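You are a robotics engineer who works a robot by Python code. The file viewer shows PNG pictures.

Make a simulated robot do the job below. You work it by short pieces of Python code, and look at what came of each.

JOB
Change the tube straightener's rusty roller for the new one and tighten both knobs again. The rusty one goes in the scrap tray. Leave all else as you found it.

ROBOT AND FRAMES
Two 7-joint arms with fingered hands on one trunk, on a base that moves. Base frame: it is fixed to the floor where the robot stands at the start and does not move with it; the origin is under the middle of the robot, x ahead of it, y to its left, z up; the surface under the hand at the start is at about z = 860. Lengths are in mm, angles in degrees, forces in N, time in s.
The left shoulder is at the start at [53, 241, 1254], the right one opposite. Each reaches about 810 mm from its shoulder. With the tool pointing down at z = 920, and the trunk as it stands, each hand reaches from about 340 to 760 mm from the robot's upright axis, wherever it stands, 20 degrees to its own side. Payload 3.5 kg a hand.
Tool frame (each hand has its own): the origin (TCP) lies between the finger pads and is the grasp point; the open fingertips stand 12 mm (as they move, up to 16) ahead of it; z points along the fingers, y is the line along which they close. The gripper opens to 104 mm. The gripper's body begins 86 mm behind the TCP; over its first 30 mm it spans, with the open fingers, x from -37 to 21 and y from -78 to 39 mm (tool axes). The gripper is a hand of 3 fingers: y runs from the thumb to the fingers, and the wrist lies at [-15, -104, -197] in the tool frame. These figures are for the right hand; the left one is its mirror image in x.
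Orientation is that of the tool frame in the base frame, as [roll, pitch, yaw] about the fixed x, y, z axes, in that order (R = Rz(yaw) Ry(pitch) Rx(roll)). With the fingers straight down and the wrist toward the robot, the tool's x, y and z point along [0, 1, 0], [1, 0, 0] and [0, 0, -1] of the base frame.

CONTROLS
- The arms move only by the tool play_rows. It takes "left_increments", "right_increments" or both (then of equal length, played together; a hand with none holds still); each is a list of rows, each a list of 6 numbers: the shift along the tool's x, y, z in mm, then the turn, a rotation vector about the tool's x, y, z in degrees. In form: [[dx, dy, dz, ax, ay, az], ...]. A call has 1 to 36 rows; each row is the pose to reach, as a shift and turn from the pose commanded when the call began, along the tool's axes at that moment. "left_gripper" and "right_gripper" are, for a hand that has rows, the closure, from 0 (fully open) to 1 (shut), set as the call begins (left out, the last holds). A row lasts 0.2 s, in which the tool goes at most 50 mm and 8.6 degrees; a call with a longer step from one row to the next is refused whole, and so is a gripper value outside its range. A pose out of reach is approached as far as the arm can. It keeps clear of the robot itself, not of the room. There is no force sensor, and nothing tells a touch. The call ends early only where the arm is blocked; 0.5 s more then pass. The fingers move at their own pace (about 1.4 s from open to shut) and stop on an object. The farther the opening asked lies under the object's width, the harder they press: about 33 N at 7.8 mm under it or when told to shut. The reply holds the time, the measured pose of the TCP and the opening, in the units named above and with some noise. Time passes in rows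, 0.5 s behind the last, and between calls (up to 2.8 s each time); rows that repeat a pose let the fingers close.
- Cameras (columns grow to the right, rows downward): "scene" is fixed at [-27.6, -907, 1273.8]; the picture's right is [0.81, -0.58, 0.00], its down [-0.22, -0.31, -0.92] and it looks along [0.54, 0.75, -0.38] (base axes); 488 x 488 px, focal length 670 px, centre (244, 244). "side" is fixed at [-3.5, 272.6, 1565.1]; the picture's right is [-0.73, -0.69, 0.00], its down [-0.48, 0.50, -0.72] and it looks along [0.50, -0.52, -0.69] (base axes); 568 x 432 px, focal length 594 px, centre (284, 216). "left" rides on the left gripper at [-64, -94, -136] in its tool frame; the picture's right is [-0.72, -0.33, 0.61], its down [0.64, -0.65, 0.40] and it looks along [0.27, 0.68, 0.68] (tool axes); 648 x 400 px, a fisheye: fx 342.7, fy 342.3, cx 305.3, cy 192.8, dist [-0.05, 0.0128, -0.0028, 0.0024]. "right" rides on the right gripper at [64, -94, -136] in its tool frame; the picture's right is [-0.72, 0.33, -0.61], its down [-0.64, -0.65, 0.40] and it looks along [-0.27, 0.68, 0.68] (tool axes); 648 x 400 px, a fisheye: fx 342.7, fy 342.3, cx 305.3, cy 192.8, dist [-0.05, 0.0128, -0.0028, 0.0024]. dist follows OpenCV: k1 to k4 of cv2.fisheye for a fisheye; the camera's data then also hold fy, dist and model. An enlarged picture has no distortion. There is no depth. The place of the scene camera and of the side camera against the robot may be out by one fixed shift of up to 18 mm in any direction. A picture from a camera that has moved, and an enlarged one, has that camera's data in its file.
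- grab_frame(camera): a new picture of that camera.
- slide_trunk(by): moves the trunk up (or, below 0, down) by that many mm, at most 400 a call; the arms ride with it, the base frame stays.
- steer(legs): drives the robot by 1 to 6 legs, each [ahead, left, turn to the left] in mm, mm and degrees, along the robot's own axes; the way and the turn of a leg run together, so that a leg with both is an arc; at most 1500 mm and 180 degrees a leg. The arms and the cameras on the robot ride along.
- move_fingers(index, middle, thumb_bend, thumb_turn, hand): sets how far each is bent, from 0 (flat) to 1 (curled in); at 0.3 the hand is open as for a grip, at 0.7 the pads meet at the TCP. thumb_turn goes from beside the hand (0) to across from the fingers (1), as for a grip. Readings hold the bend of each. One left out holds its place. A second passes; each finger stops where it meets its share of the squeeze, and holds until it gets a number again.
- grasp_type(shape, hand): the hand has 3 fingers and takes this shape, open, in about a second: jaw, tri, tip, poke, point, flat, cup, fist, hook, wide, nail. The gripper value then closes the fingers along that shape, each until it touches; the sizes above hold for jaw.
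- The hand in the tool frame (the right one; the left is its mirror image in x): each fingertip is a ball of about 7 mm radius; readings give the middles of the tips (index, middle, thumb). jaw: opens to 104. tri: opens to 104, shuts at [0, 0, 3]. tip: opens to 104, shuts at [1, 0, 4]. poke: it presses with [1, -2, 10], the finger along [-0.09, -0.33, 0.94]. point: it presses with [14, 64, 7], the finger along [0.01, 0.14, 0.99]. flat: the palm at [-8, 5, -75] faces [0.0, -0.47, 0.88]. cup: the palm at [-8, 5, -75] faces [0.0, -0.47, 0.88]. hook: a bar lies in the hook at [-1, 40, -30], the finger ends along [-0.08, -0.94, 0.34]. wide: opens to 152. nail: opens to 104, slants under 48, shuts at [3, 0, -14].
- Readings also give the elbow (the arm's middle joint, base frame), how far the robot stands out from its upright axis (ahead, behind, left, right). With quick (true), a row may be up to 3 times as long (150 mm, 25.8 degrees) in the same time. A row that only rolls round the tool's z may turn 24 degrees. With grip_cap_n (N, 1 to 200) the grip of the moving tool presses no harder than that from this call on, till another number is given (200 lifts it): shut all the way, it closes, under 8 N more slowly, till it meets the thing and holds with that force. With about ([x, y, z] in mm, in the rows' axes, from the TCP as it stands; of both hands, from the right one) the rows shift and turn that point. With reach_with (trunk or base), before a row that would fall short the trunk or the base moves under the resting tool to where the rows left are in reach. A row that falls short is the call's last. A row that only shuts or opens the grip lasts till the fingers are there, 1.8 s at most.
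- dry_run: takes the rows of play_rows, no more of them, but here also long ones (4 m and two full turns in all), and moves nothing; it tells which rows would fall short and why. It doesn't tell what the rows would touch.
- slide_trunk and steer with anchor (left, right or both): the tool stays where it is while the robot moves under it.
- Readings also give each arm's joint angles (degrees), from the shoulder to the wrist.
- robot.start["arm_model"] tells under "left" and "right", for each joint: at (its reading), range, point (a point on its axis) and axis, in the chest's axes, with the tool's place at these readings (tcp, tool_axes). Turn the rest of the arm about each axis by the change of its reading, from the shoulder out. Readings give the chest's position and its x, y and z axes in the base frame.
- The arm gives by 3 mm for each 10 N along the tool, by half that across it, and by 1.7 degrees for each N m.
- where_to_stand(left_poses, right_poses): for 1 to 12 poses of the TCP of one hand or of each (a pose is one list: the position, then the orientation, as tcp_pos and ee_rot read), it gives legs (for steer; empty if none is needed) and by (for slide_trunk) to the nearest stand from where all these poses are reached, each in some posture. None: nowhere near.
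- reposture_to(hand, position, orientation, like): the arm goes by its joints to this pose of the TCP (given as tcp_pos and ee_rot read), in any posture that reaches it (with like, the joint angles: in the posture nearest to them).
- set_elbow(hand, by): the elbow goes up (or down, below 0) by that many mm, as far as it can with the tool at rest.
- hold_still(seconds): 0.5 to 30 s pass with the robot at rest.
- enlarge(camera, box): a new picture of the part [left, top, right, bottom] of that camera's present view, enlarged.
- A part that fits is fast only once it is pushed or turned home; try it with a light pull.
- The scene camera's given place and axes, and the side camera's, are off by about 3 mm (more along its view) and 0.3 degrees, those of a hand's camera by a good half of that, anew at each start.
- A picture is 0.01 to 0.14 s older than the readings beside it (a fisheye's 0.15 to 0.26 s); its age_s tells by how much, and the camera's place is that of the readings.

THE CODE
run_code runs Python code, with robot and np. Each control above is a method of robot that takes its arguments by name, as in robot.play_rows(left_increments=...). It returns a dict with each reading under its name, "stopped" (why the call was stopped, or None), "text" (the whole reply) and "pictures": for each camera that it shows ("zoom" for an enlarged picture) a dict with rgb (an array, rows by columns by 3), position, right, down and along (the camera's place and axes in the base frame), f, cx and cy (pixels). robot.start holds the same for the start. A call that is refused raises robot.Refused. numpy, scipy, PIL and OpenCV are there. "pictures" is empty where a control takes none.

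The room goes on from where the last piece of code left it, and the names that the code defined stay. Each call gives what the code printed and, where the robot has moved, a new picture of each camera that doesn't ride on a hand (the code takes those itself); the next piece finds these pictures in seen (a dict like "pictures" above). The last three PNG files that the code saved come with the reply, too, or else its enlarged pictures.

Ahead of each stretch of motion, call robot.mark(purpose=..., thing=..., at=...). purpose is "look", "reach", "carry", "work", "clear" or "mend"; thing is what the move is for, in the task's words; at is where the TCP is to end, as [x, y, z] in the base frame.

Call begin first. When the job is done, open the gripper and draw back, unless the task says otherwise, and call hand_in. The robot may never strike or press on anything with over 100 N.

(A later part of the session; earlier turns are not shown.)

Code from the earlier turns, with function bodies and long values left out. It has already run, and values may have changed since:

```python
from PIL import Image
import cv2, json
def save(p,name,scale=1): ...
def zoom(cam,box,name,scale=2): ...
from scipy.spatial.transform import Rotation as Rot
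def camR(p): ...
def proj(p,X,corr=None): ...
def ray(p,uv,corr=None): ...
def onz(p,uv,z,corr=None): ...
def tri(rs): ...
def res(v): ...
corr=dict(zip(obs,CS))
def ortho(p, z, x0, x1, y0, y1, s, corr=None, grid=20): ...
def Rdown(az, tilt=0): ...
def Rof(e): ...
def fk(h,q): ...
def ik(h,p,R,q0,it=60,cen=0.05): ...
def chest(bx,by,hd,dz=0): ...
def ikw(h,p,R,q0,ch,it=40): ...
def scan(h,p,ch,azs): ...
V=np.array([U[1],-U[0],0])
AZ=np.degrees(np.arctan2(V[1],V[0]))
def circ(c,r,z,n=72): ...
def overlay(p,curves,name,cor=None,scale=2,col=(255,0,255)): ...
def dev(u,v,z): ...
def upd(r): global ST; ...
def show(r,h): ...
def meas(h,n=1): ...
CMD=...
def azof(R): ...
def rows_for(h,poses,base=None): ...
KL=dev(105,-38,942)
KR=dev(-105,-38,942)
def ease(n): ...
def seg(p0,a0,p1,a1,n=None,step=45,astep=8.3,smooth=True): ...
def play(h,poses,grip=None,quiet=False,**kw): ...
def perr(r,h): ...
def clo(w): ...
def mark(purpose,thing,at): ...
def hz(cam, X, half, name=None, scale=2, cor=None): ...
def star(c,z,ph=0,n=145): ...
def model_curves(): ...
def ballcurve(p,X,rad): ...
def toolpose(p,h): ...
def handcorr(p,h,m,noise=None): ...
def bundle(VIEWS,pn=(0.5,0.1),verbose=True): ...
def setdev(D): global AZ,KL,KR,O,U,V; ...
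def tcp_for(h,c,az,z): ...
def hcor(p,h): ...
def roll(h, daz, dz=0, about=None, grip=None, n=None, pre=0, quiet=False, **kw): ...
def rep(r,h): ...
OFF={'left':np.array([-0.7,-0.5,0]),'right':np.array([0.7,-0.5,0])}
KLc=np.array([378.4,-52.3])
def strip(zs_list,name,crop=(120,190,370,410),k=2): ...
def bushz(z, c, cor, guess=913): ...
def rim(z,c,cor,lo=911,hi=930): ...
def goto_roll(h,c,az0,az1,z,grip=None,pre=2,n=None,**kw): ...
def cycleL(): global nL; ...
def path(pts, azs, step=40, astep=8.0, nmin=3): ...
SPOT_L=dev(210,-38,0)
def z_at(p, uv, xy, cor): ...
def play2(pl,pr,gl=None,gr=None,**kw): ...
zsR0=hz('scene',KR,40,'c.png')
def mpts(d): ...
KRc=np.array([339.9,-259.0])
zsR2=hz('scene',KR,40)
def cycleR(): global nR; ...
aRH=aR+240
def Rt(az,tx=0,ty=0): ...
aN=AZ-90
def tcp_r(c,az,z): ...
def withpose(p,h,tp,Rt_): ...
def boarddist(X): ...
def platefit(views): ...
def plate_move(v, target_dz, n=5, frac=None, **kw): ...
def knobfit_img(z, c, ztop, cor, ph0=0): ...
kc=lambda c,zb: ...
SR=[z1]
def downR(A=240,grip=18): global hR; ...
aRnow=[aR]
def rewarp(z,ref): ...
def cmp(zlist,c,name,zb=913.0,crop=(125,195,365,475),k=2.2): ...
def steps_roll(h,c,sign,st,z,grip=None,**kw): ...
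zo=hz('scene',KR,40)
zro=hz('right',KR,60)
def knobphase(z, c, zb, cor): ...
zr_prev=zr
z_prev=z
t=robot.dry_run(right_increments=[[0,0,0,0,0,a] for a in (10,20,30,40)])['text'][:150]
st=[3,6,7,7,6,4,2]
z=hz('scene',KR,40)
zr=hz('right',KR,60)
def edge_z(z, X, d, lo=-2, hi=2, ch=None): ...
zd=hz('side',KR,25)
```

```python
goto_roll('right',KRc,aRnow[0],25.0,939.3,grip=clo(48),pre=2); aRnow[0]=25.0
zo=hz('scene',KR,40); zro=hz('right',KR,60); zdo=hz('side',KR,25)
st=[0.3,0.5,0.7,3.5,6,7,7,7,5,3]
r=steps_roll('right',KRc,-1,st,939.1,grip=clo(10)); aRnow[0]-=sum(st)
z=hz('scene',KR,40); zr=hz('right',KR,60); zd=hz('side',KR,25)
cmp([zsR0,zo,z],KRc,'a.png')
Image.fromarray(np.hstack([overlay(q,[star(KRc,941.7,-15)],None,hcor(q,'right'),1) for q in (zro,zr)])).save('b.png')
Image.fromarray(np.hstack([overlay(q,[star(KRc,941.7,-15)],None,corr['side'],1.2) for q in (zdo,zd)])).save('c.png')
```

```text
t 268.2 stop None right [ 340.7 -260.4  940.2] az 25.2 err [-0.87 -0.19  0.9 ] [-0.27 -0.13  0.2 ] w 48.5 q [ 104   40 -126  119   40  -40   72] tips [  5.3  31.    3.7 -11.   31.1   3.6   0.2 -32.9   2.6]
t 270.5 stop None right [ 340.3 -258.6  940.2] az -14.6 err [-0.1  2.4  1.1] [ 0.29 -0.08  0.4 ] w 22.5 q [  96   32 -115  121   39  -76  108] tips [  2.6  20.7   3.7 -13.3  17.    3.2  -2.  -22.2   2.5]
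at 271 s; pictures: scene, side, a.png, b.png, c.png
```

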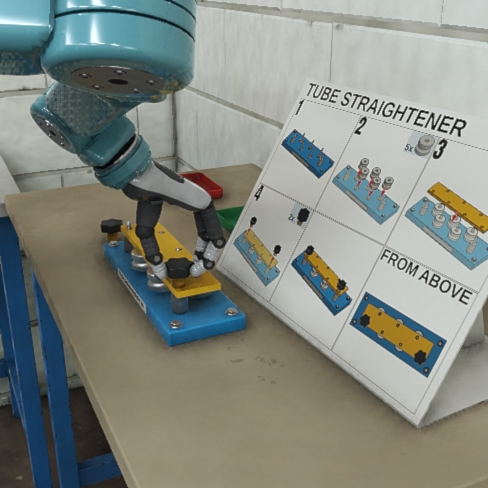

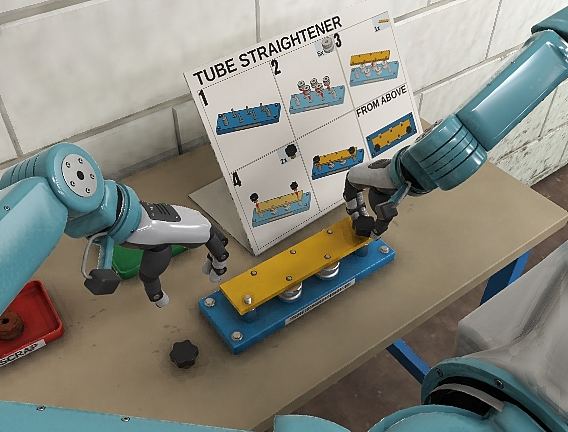

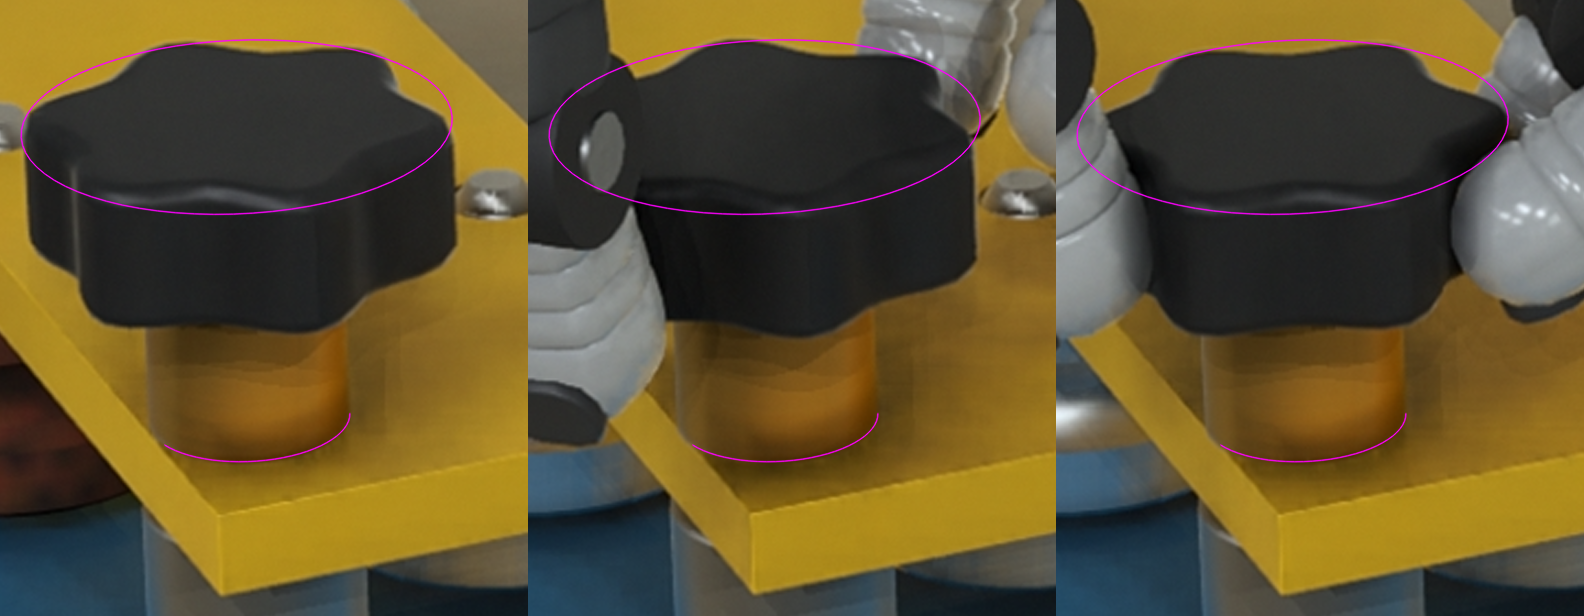

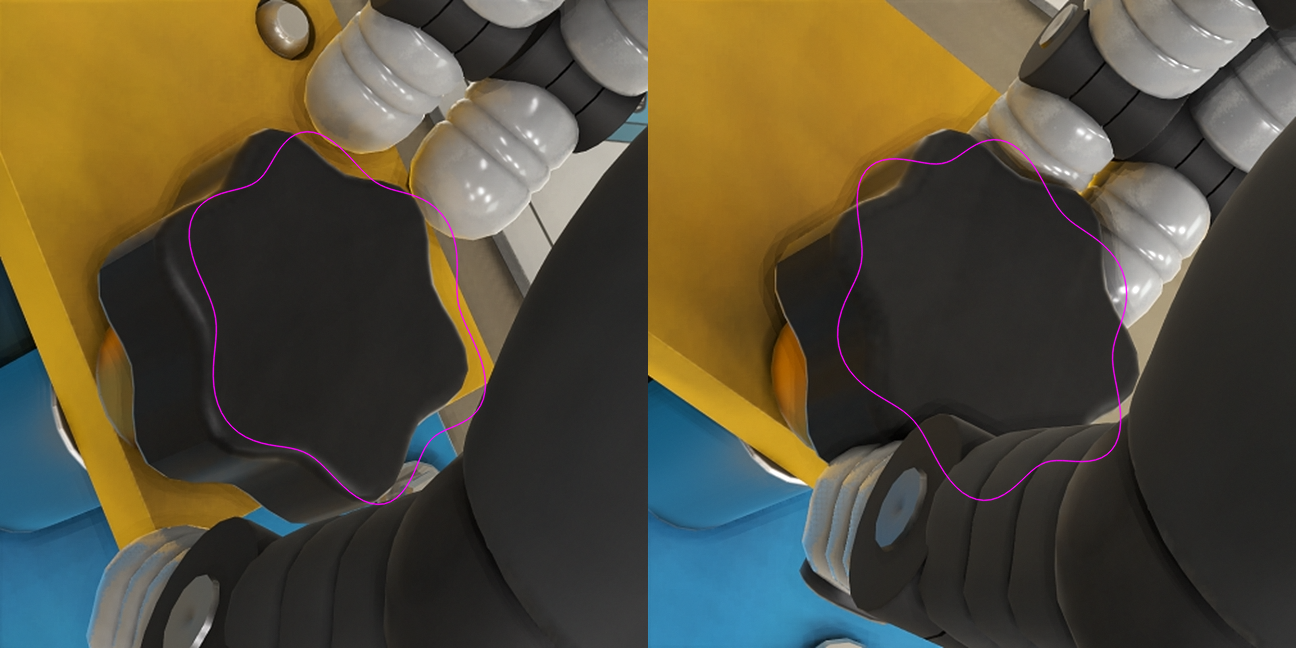

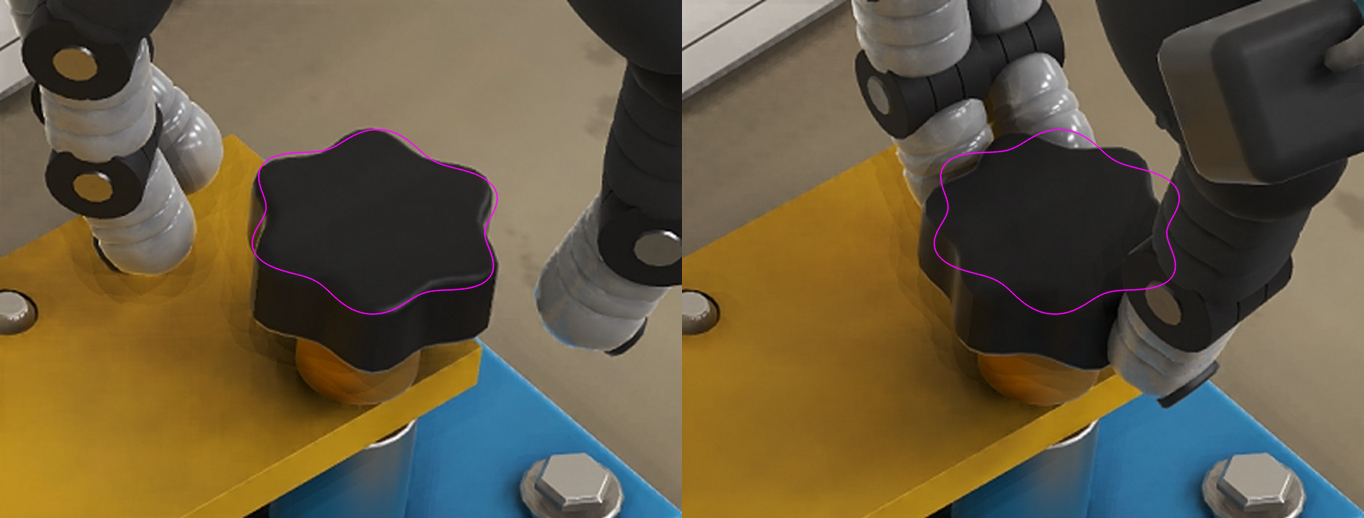

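```python
zo,zro,zdo=z,zr,zd
st=[3,5,6,6,5,3,2]
r=steps_roll('right',KRc,-1,st,939.0); aRnow[0]-=sum(st)
z=hz('scene',KR,40); zr=hz('right',KR,60); zd=hz('side',KR,25)
cmp([zsR0,zo,z],KRc,'a.png')
Image.fromarray(np.hstack([overlay(q,[star(KRc,941.7,9)],None,hcor(q,'right'),1) for q in (zro,zr)])).save('b.png')
Image.fromarray(np.hstack([overlay(q,[star(KRc,941.7,9)],None,corr['side'],1.2) for q in (zdo,zd)])).save('c.png')
```

```text
t 272.4 stop None right [ 339.4 -260.5  939.4] az -44.4 err [0.07 0.48 0.4 ] [ 0.28 -0.14  0.6 ] w 20.3 q [  92   23 -110  114   50  -96  131] tips [ 12.6  17.7   4.5 -13.3  17.    3.2  -6.9 -21.1   2.2]
at 272 s; pictures: scene, side, a.png, b.png, c.png
```

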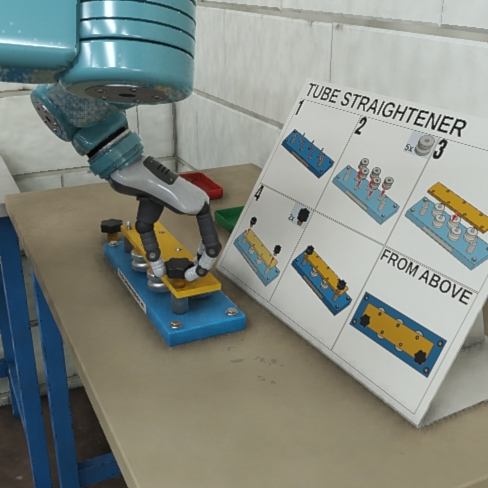

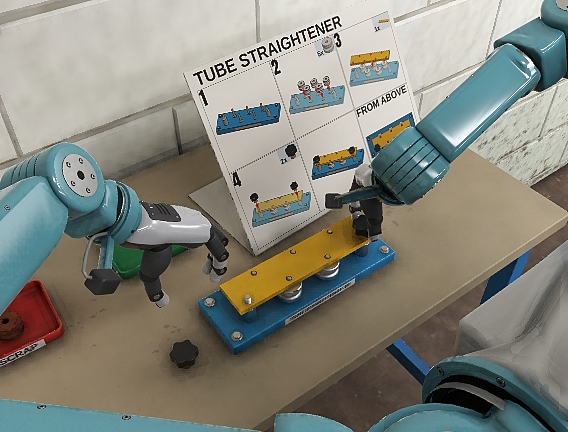

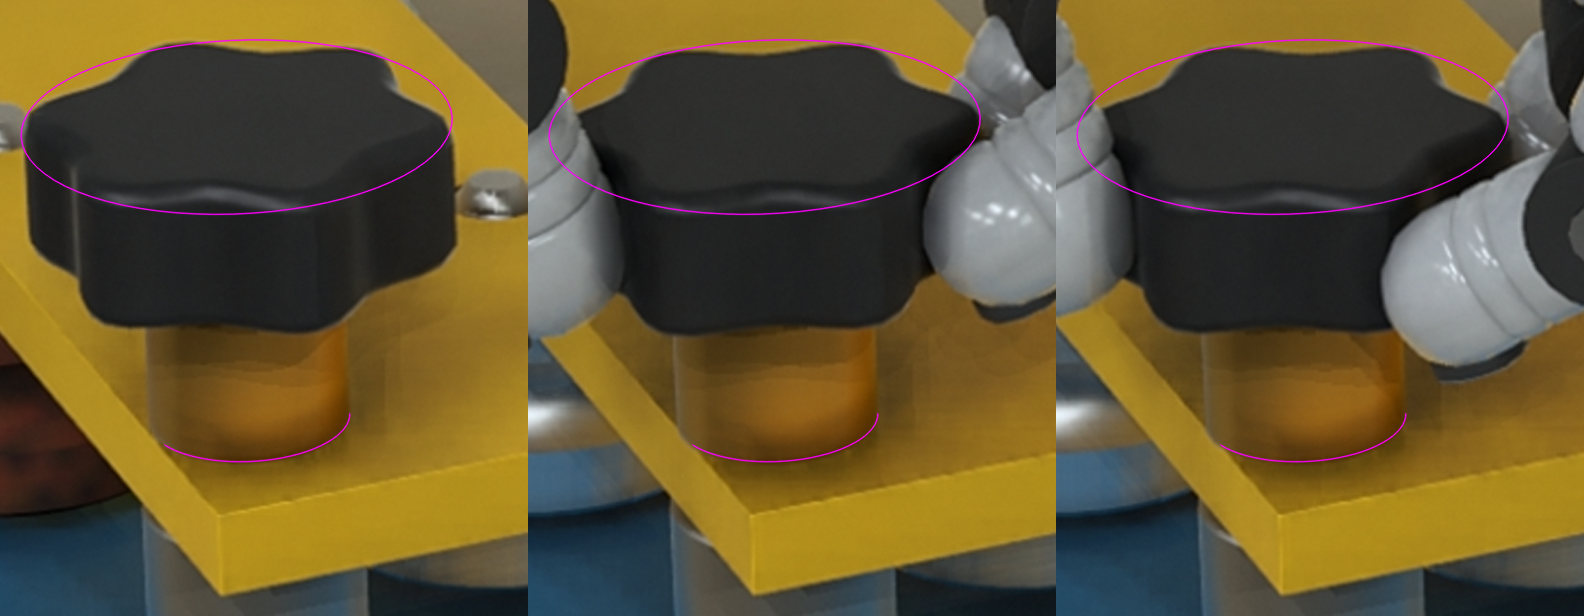

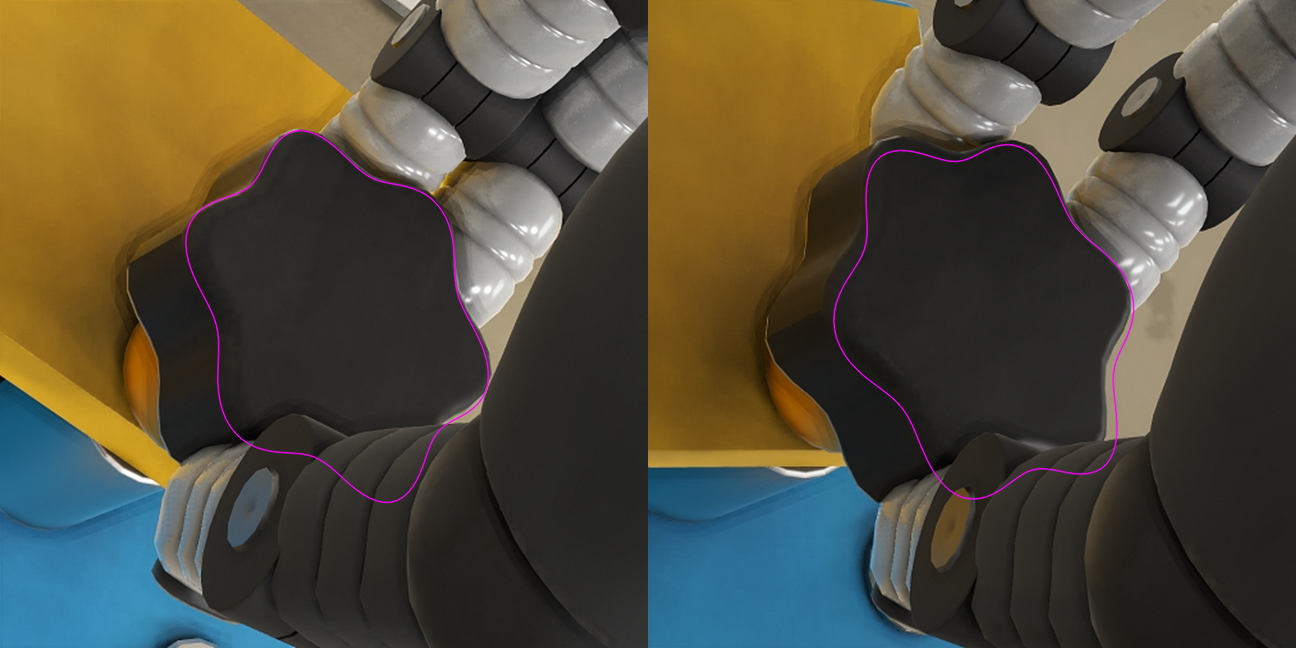

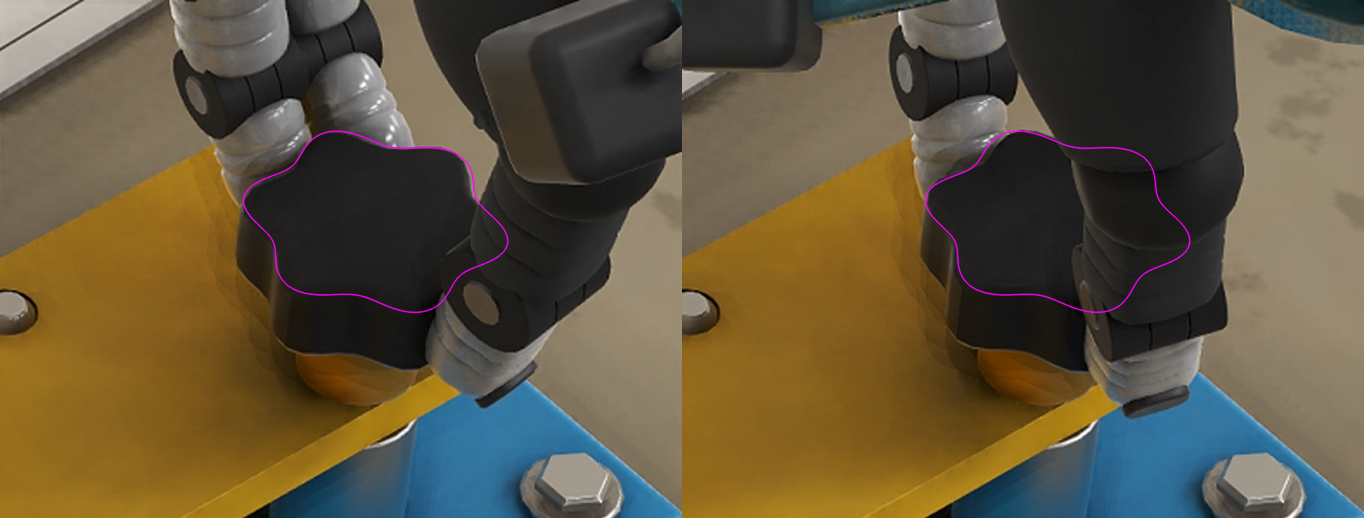

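```python
p0=CMD['right'][0]; a0=aRnow[0]
REST_R=np.array([310,-400,1070.])
mark('clear','right knob',REST_R)
poses=[(p0+[0,0,d],Rdown(a0)) for d in (0.1,0.3,0.6)]+path([p0+[0,0,.6],p0+[0,0,75],REST_R],[a0,a0+5,-20],step=40)
r=play('right',poses,grip=clo(62))
z=hz('scene',KR,40); zKRdone=z
cmp([zsR0,z],KRc,'a.png')
zd=hz('side',KR,25); overlay(zd,[star(KRc,941.7,4)],'b.png',corr['side'])
zd=hz('side',np.r_[SPOT_L[:2],880],25); zs=hz('scene',np.r_[SPOT_L[:2],880],25)
kv=knobfit_img(zd,SPOT_L,887.6,corr['side']); print(kv,SPOT_L)
a=overlay(zd,[star(kv,886.9,kv[2]),circ(kv,9,858.5)],None,corr['side'],1.13); b=overlay(zs,[star(kv,886.9,kv[2]),circ(kv,9,858.5)],None,corr['scene'],1)
Image.fromarray(np.hstack([a[:488],b])).save('c.png')
```

```text
t 276.4 stop None right [ 309.9 -398.8 1070.1] az -20.2 err [-0.1  1.2  0.1] [ 0.12 -0.26 -0.2 ] w 61.6 q [ 110   63 -105  133   57  -78   84]
[395.69  51.21  42.46] [397.52  50.66   0.  ]
at 276 s; pictures: scene, side, a.png, b.png, c.png
```

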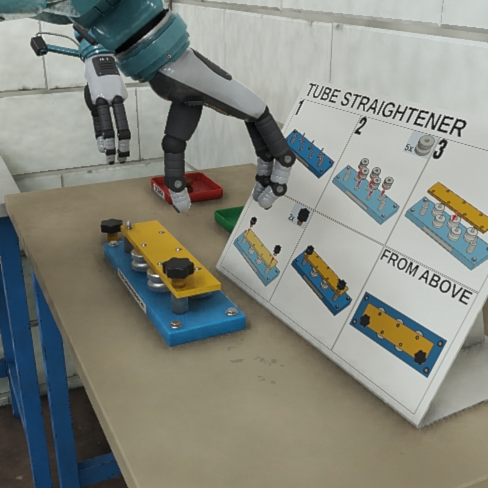

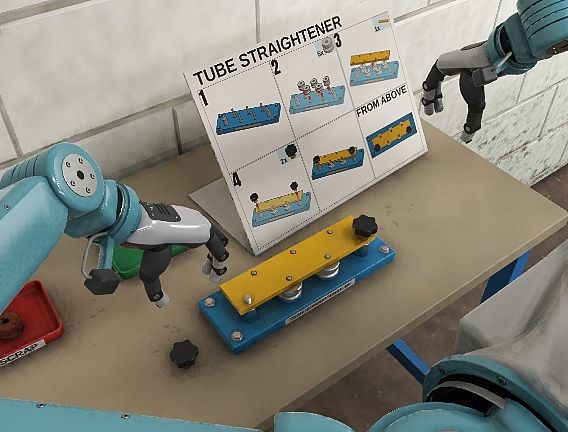

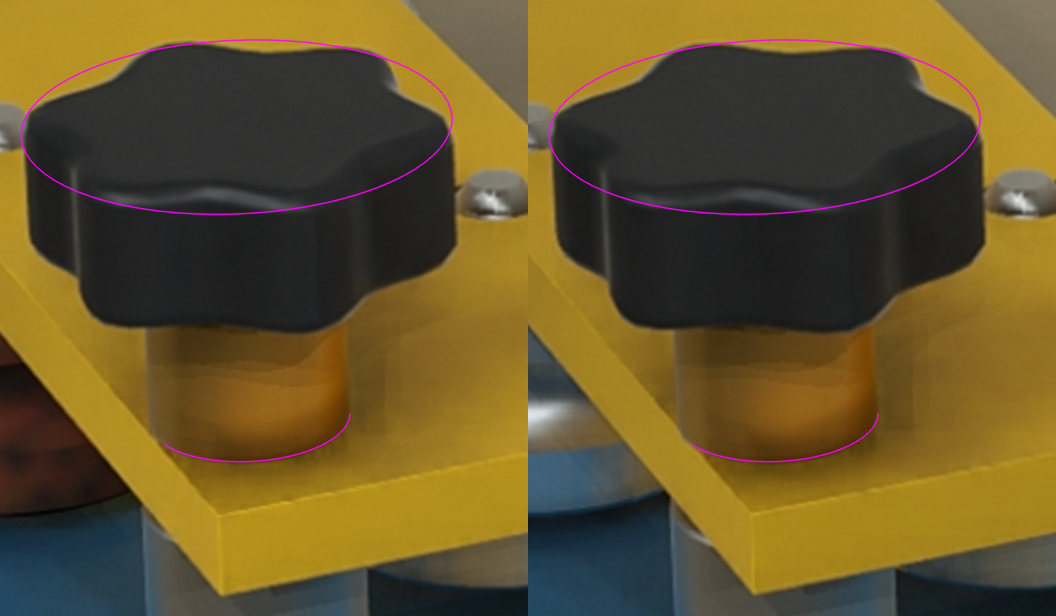

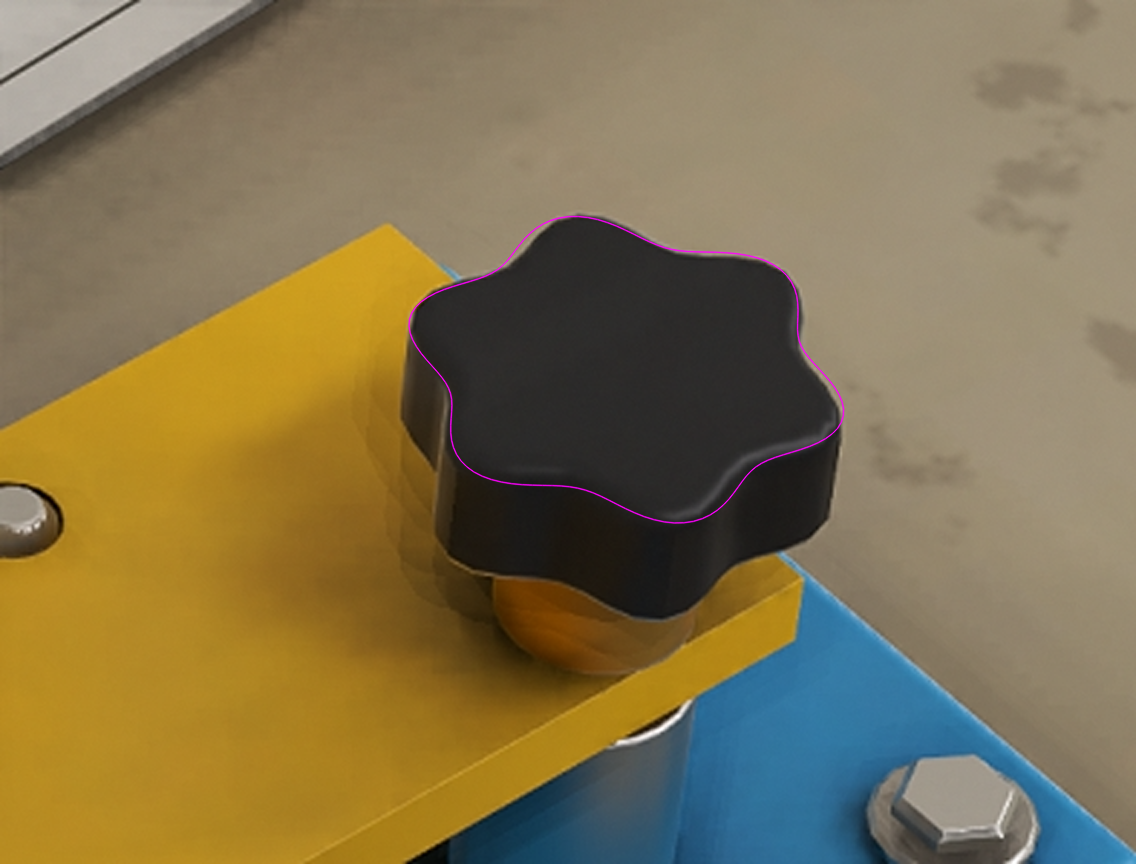

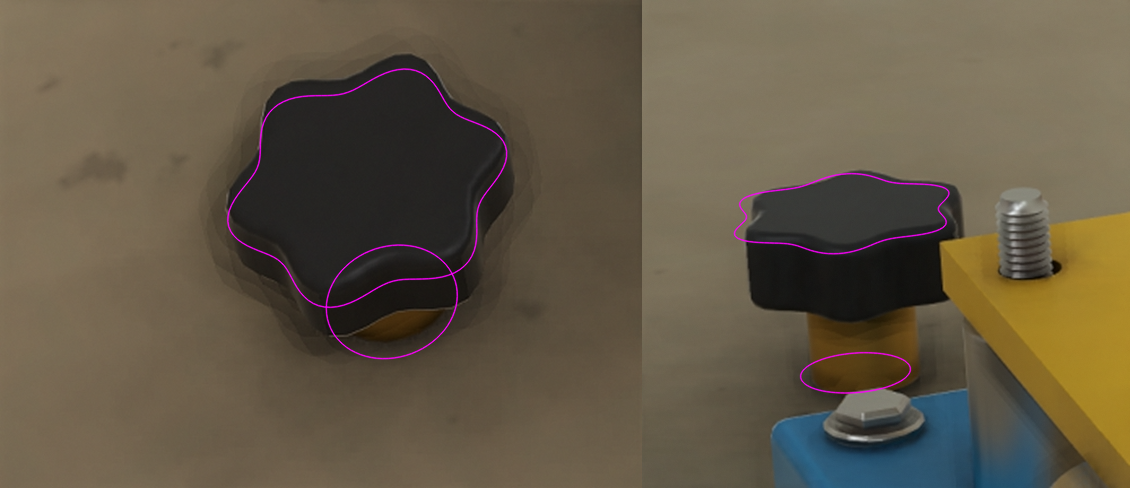

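```python
def sil_z(z,c,zb,angs,upper=True):
    # height of the knob's dark silhouette (top or bottom) in picture columns, in pixels of the reference zoom
    im=np.asarray(z['rgb']).astype(np.float32)[...,0]; out=[]
    for col in angs:
        v=im[:,col-2:col+3].mean(1); u0=int(proj(z,np.r_[c,zb+22],corr['scene'])[1]); i=u0; d=-1 if upper else 1
        while v[i]<85: i+=d
        out.append(i-d*(v[i]-85)/(v[i]-v[i-d]))
    return np.array(out)
A=rewarp(zsR0,zsR0); Bq=rewarp(zKRdone,zsR0)
cols=list(range(175,300,10))
print(sil_z(Bq,KRc,913,cols)-sil_z(A,KRc,913,cols))
print(sil_z(Bq,KRc,913,[150,160,170,180,285,295,305,315],False)-sil_z(A,KRc,913,[150,160,170,180,285,295,305,315],False))
print('px per mm',proj(A,np.r_[KRc,940],corr['scene'])-proj(A,np.r_[KRc,941],corr['scene']))
d=np.abs(A['rgb'].astype(float)-Bq['rgb']).sum(2)
Image.fromarray(np.clip(d*3,0,255).astype(np.uint8)).resize((976,976)).save('a.png')
```

```text
[ 0.28 -0.63  0.1   0.32  0.61  0.69  0.5   0.2   0.05 -0.1  -0.02  0.18  0.64]
[ 0.98  0.41  0.2   0.54  1.54  0.37 -0.1  -0.26]
px per mm [0.2  4.69]
at 276 s; pictures: a.png
```

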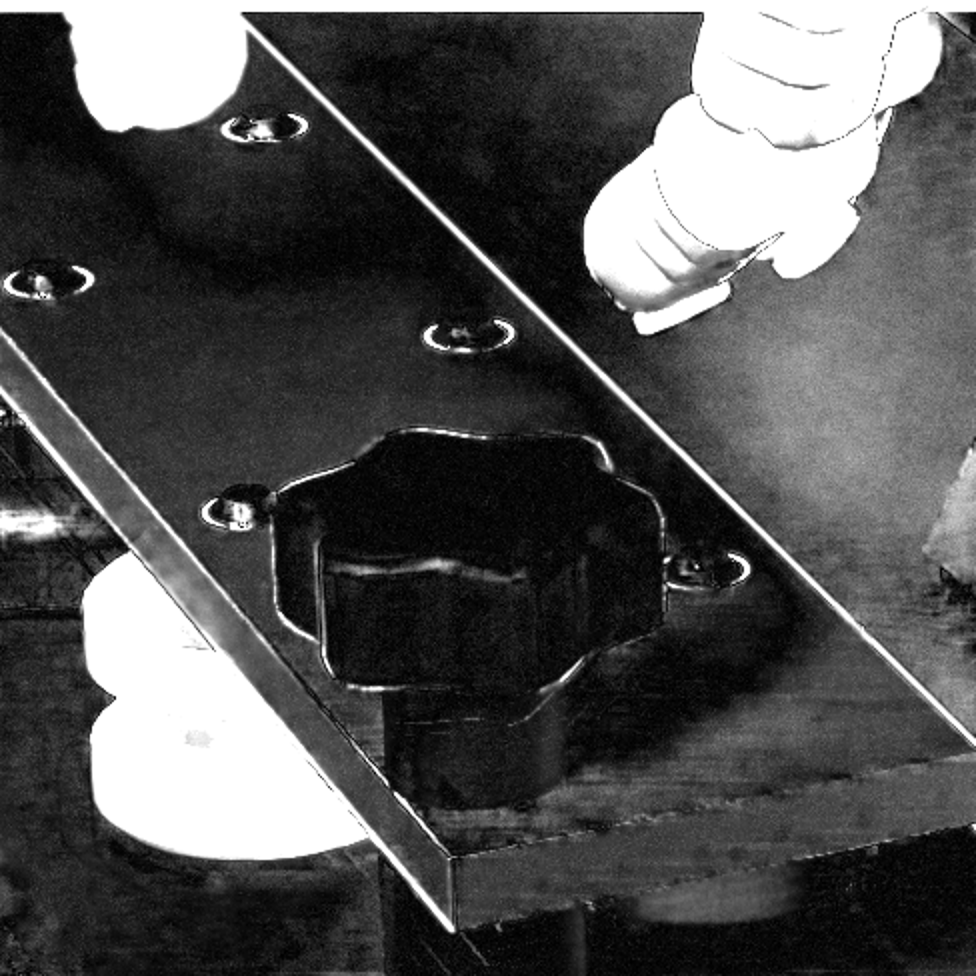

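```python
aH=AZ+60-4
OFF['left']=np.array([-0.7,-0.5,0])
pk=tcp_for('left',[397.2,50.5],aH,884.8)+[0.6,0,0]
mark('reach','left knob',pk)
p0=CMD['left'][0]
poses=path([p0,pk+[0,0,80],pk+[0,0,28]],[aN,aH-50,aH],astep=8.4)
r=play('left',poses,grip=clo(52))
zl=hz('left',np.r_[pk[:2],885],60); kv=knobfit_img(zl,pk,887.6,hcor(zl,'left')); print(kv)
overlay(zl,[star([397.2,50.5],886.9,-18)],'a.png',hcor(zl,'left'))
```

```text
t 281.4 stop None left [397.2  51.8 914.4] az 45.6 err [-0.45  0.45  1.6 ] [-0.    0.14  0.19] w 52.2 q [  80   35 -100  112   45 -105  135]
[396.08  50.68 -17.32]
at 281 s; pictures: scene, side, a.png
```

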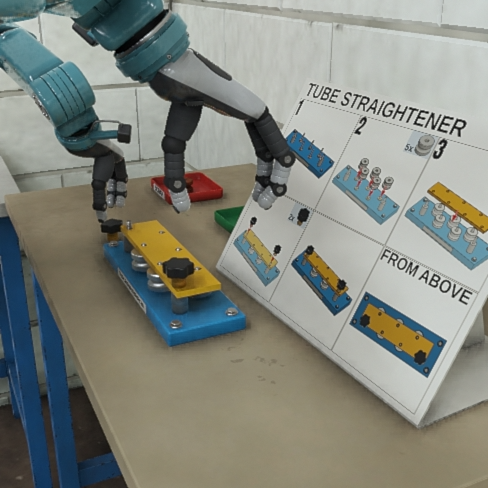

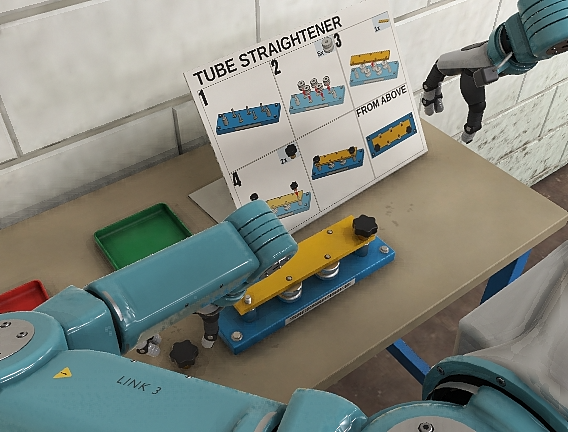

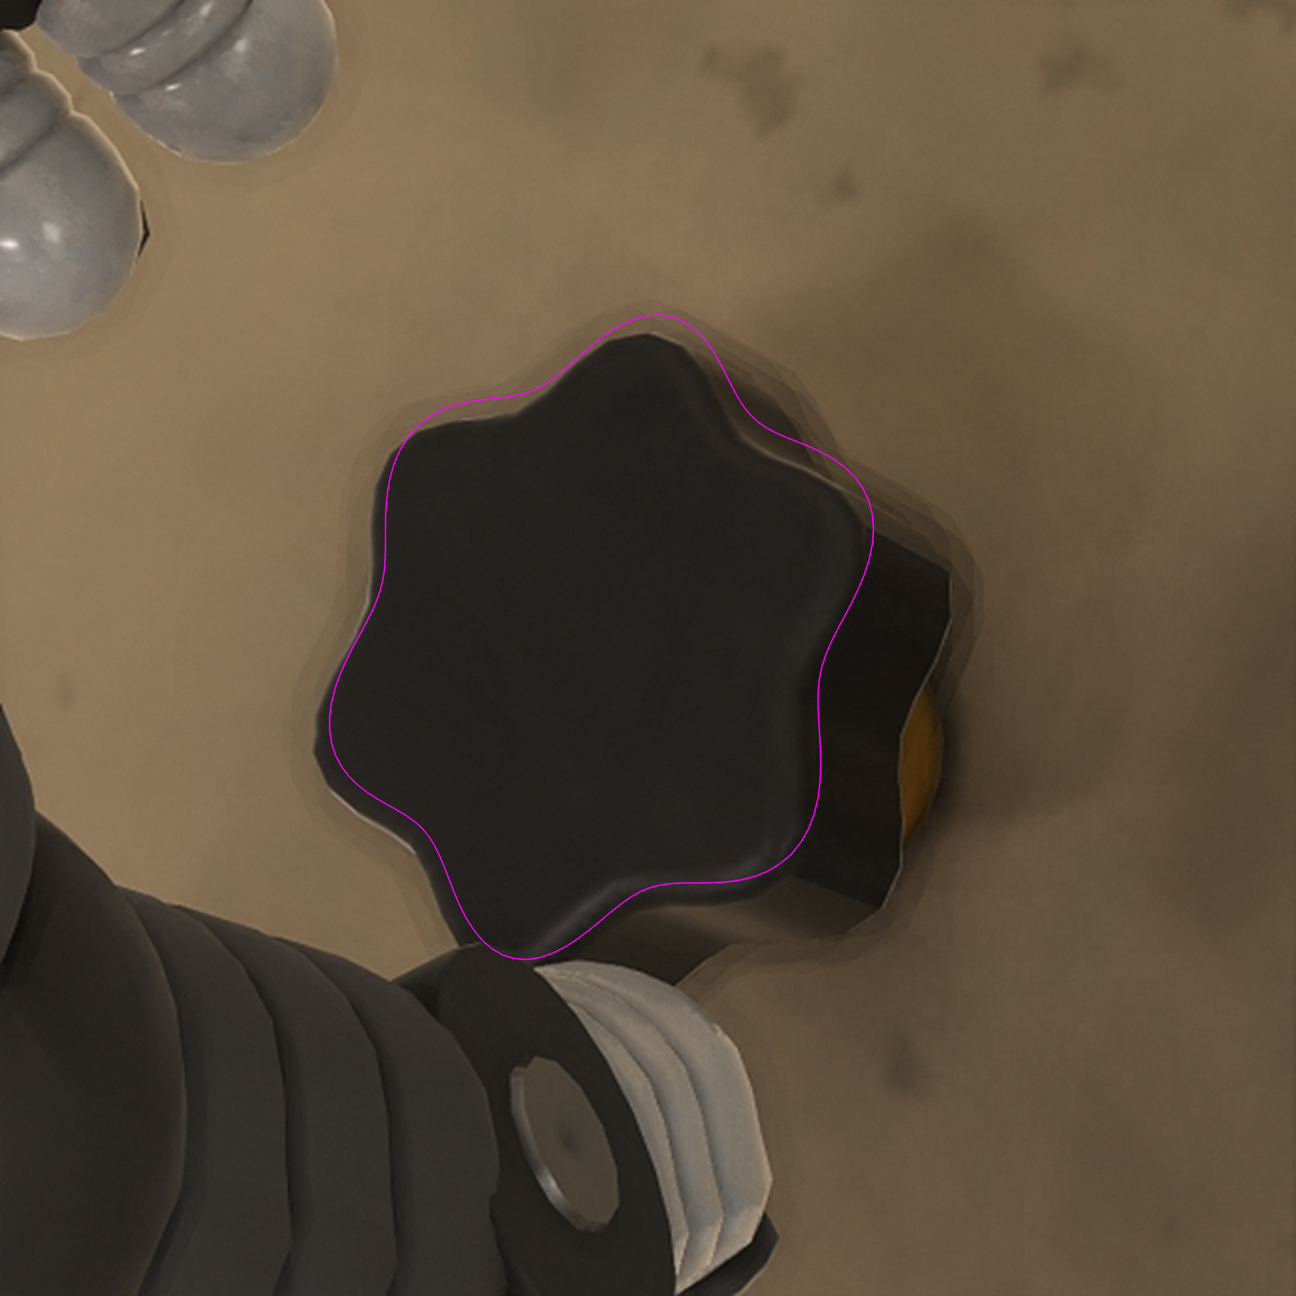

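```python
pk=pk+[-0.6,0,0]
r=play('left',seg(CMD['left'][0],aH,pk,aH,n=5))
r=play('left',[CMD['left']],grip=clo(17)); print(r['left_fingertips'])
hovK=tcp_for('left',KLc,aH,956.0)
mark('carry','left knob',hovK-[0,0,11])
poses=path([pk,pk+[0,0,85],hovK+[0,0,22],hovK+[0,0,1]],[aH]*4,step=30)+[(hovK+[0,0,.3],Rdown(aH)),(hovK,Rdown(aH))]
r=play('left',poses); print(r['left_fingertips'])
kc=lambda c,zb,ph=-17:[circ(c,9,zb),star(c,zb+28.7,ph)]
zsK=hz('scene',KL,40); overlay(zsK,kc(KLc,929.3)+[circ(KLc,4,915)],'a.png',corr['scene'])
zdK=hz('side',KL,30); overlay(zdK,kc(KLc,929.3)+[circ(KLc,4,915)],'b.png',corr['side'])
zlK=hz('left',KL,65); overlay(zlK,kc(KLc,929.3)+[circ(KLc,4,913)]+model_curves(),'c.png',hcor(zlK,'left'))
```

```text
t 282.7 stop None left [396.3  51.2 884.7] az 45.5 err [-0.75 -0.15 -0.1 ] [-0.    0.28  0.09] w 52.2 q [  77   34 -101  108   42 -102  136]
t 284.1 stop None left [396.3  51.2 885. ] az 45.5 err [-0.75 -0.15  0.2 ] [-0.    0.28  0.09] w 23.3 q [  77   34 -101  108   42 -102  136]
[[-0.5, 21.1, 3.7], [13.0, 17.1, 3.1], [-2.1, -21.9, 2.0]]
t 286.5 stop None left [378.3 -49.8 955.8] az 45.5 err [ 0.05  1.65 -0.2 ] [-0.    0.28  0.09] w 22.9 q [  96   14 -110  104   66 -102  148]
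[[-6.4, 20.6, 3.8], [11.4, 18.0, 3.3], [-0.7, -22.2, 2.7]]
at 287 s; pictures: scene, side, a.png, b.png, c.png
```

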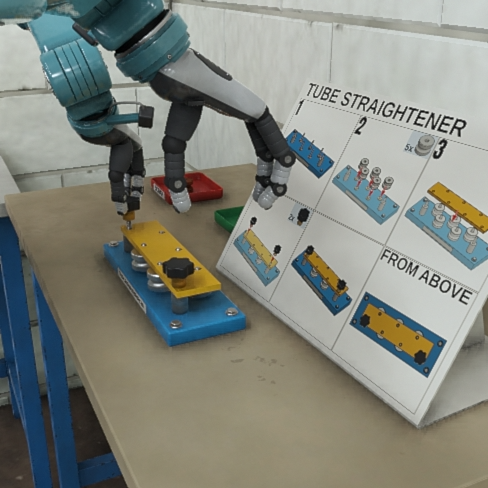

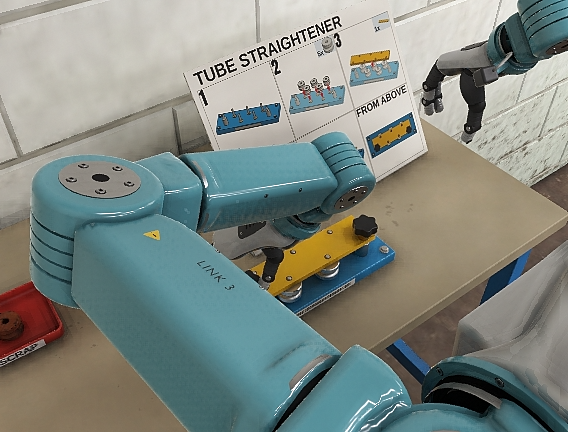

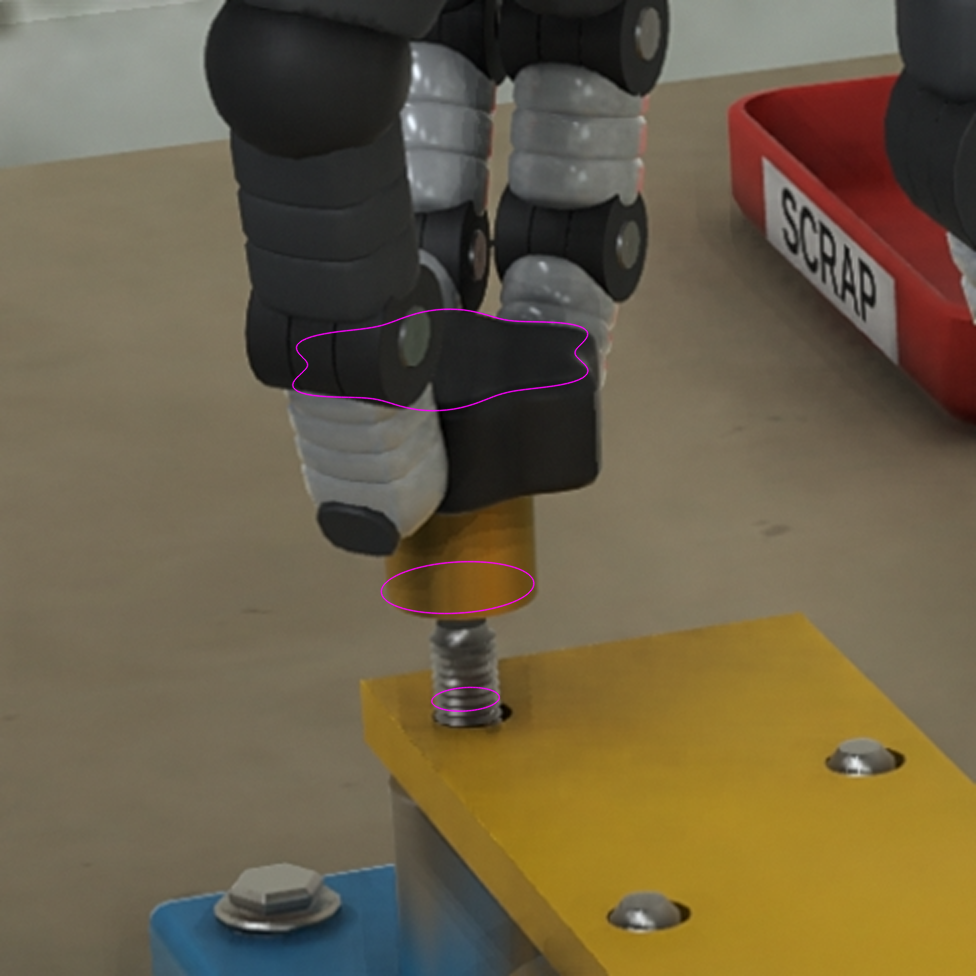

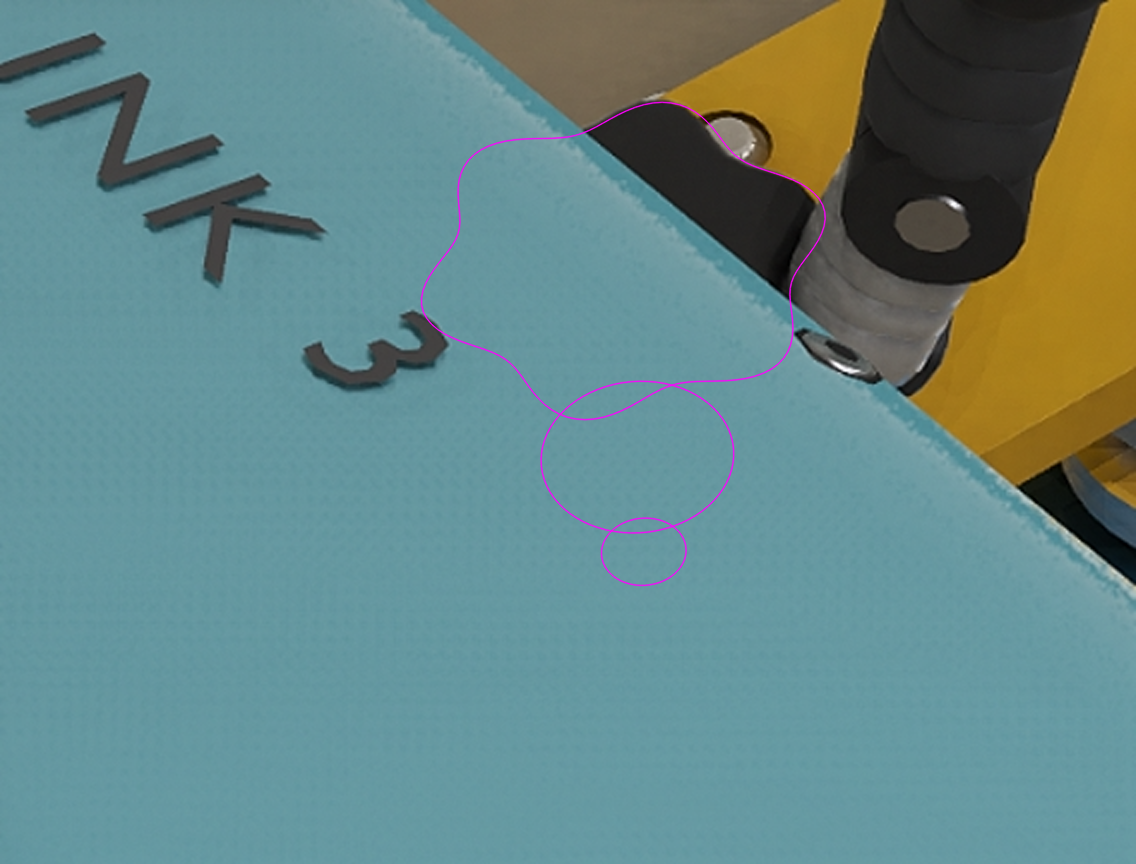

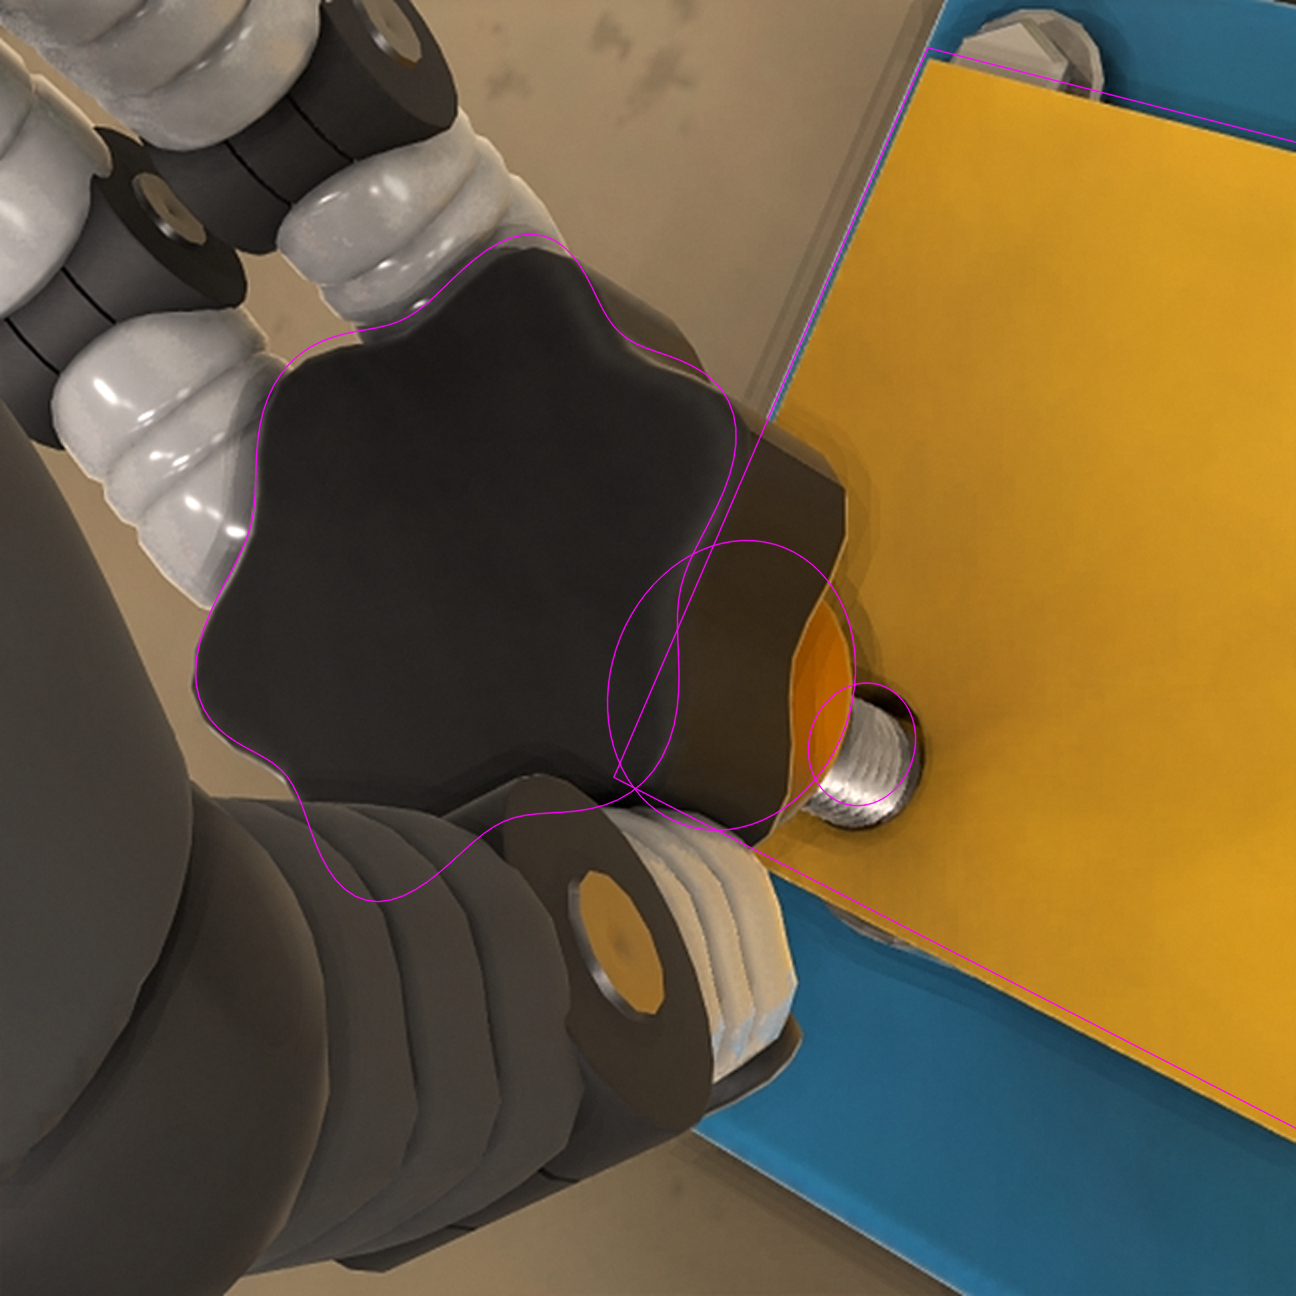

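```python
cK=np.array([-0.3,0.1,0])
poses=[(hovK+cK*s-[0,0,dz],Rdown(aH)) for s,dz in ((0.6,0.6),(1,2),(1,4),(1,6.5),(1,9),(1,11),(1,12))]
r=play('left',poses); print(r['left_fingertips'])
zsK=hz('scene',KL,40); h1=rim(zsK,KL,corr['scene'])[0]; print(h1)
zl=[zsK]
if 917.2<h1<918.5:
    mark('work','left knob',CMD['left'][0])
    r=goto_roll('left',KLc,aH,aH-236,942.7,pre=1); aLnow=[aH-236]
    z1=hz('scene',KL,40); print(rim(z1,KL,corr['scene'],hi=919)); zl.append(z1)
strip(zl,'a.png')
```

```text
t 288.0 stop None left [377.  -50.6 945.8] az 45.6 err [-0.95  0.75  1.8 ] [0.14 0.14 0.19] w 22.9 q [  95   13 -111  103   65 -101  148]
[[-5.5, 21.4, 4.5], [11.4, 18.0, 3.3], [-0.7, -22.2, 2.7]]
918.0
t 292.9 stop None left [376.  -55.5 944.4] az 169.6 err [-1.78 -2.6   1.7 ] [-0.47  0.19  0.19] w 22.9 q [  90    9 -106   57  122  -99 -135] tips [ -7.5  19.6   4.   11.1  16.1   3.3  -1.5 -22.8   3.1]
(917.1, 11.13)
at 293 s; pictures: scene, side, a.png
```

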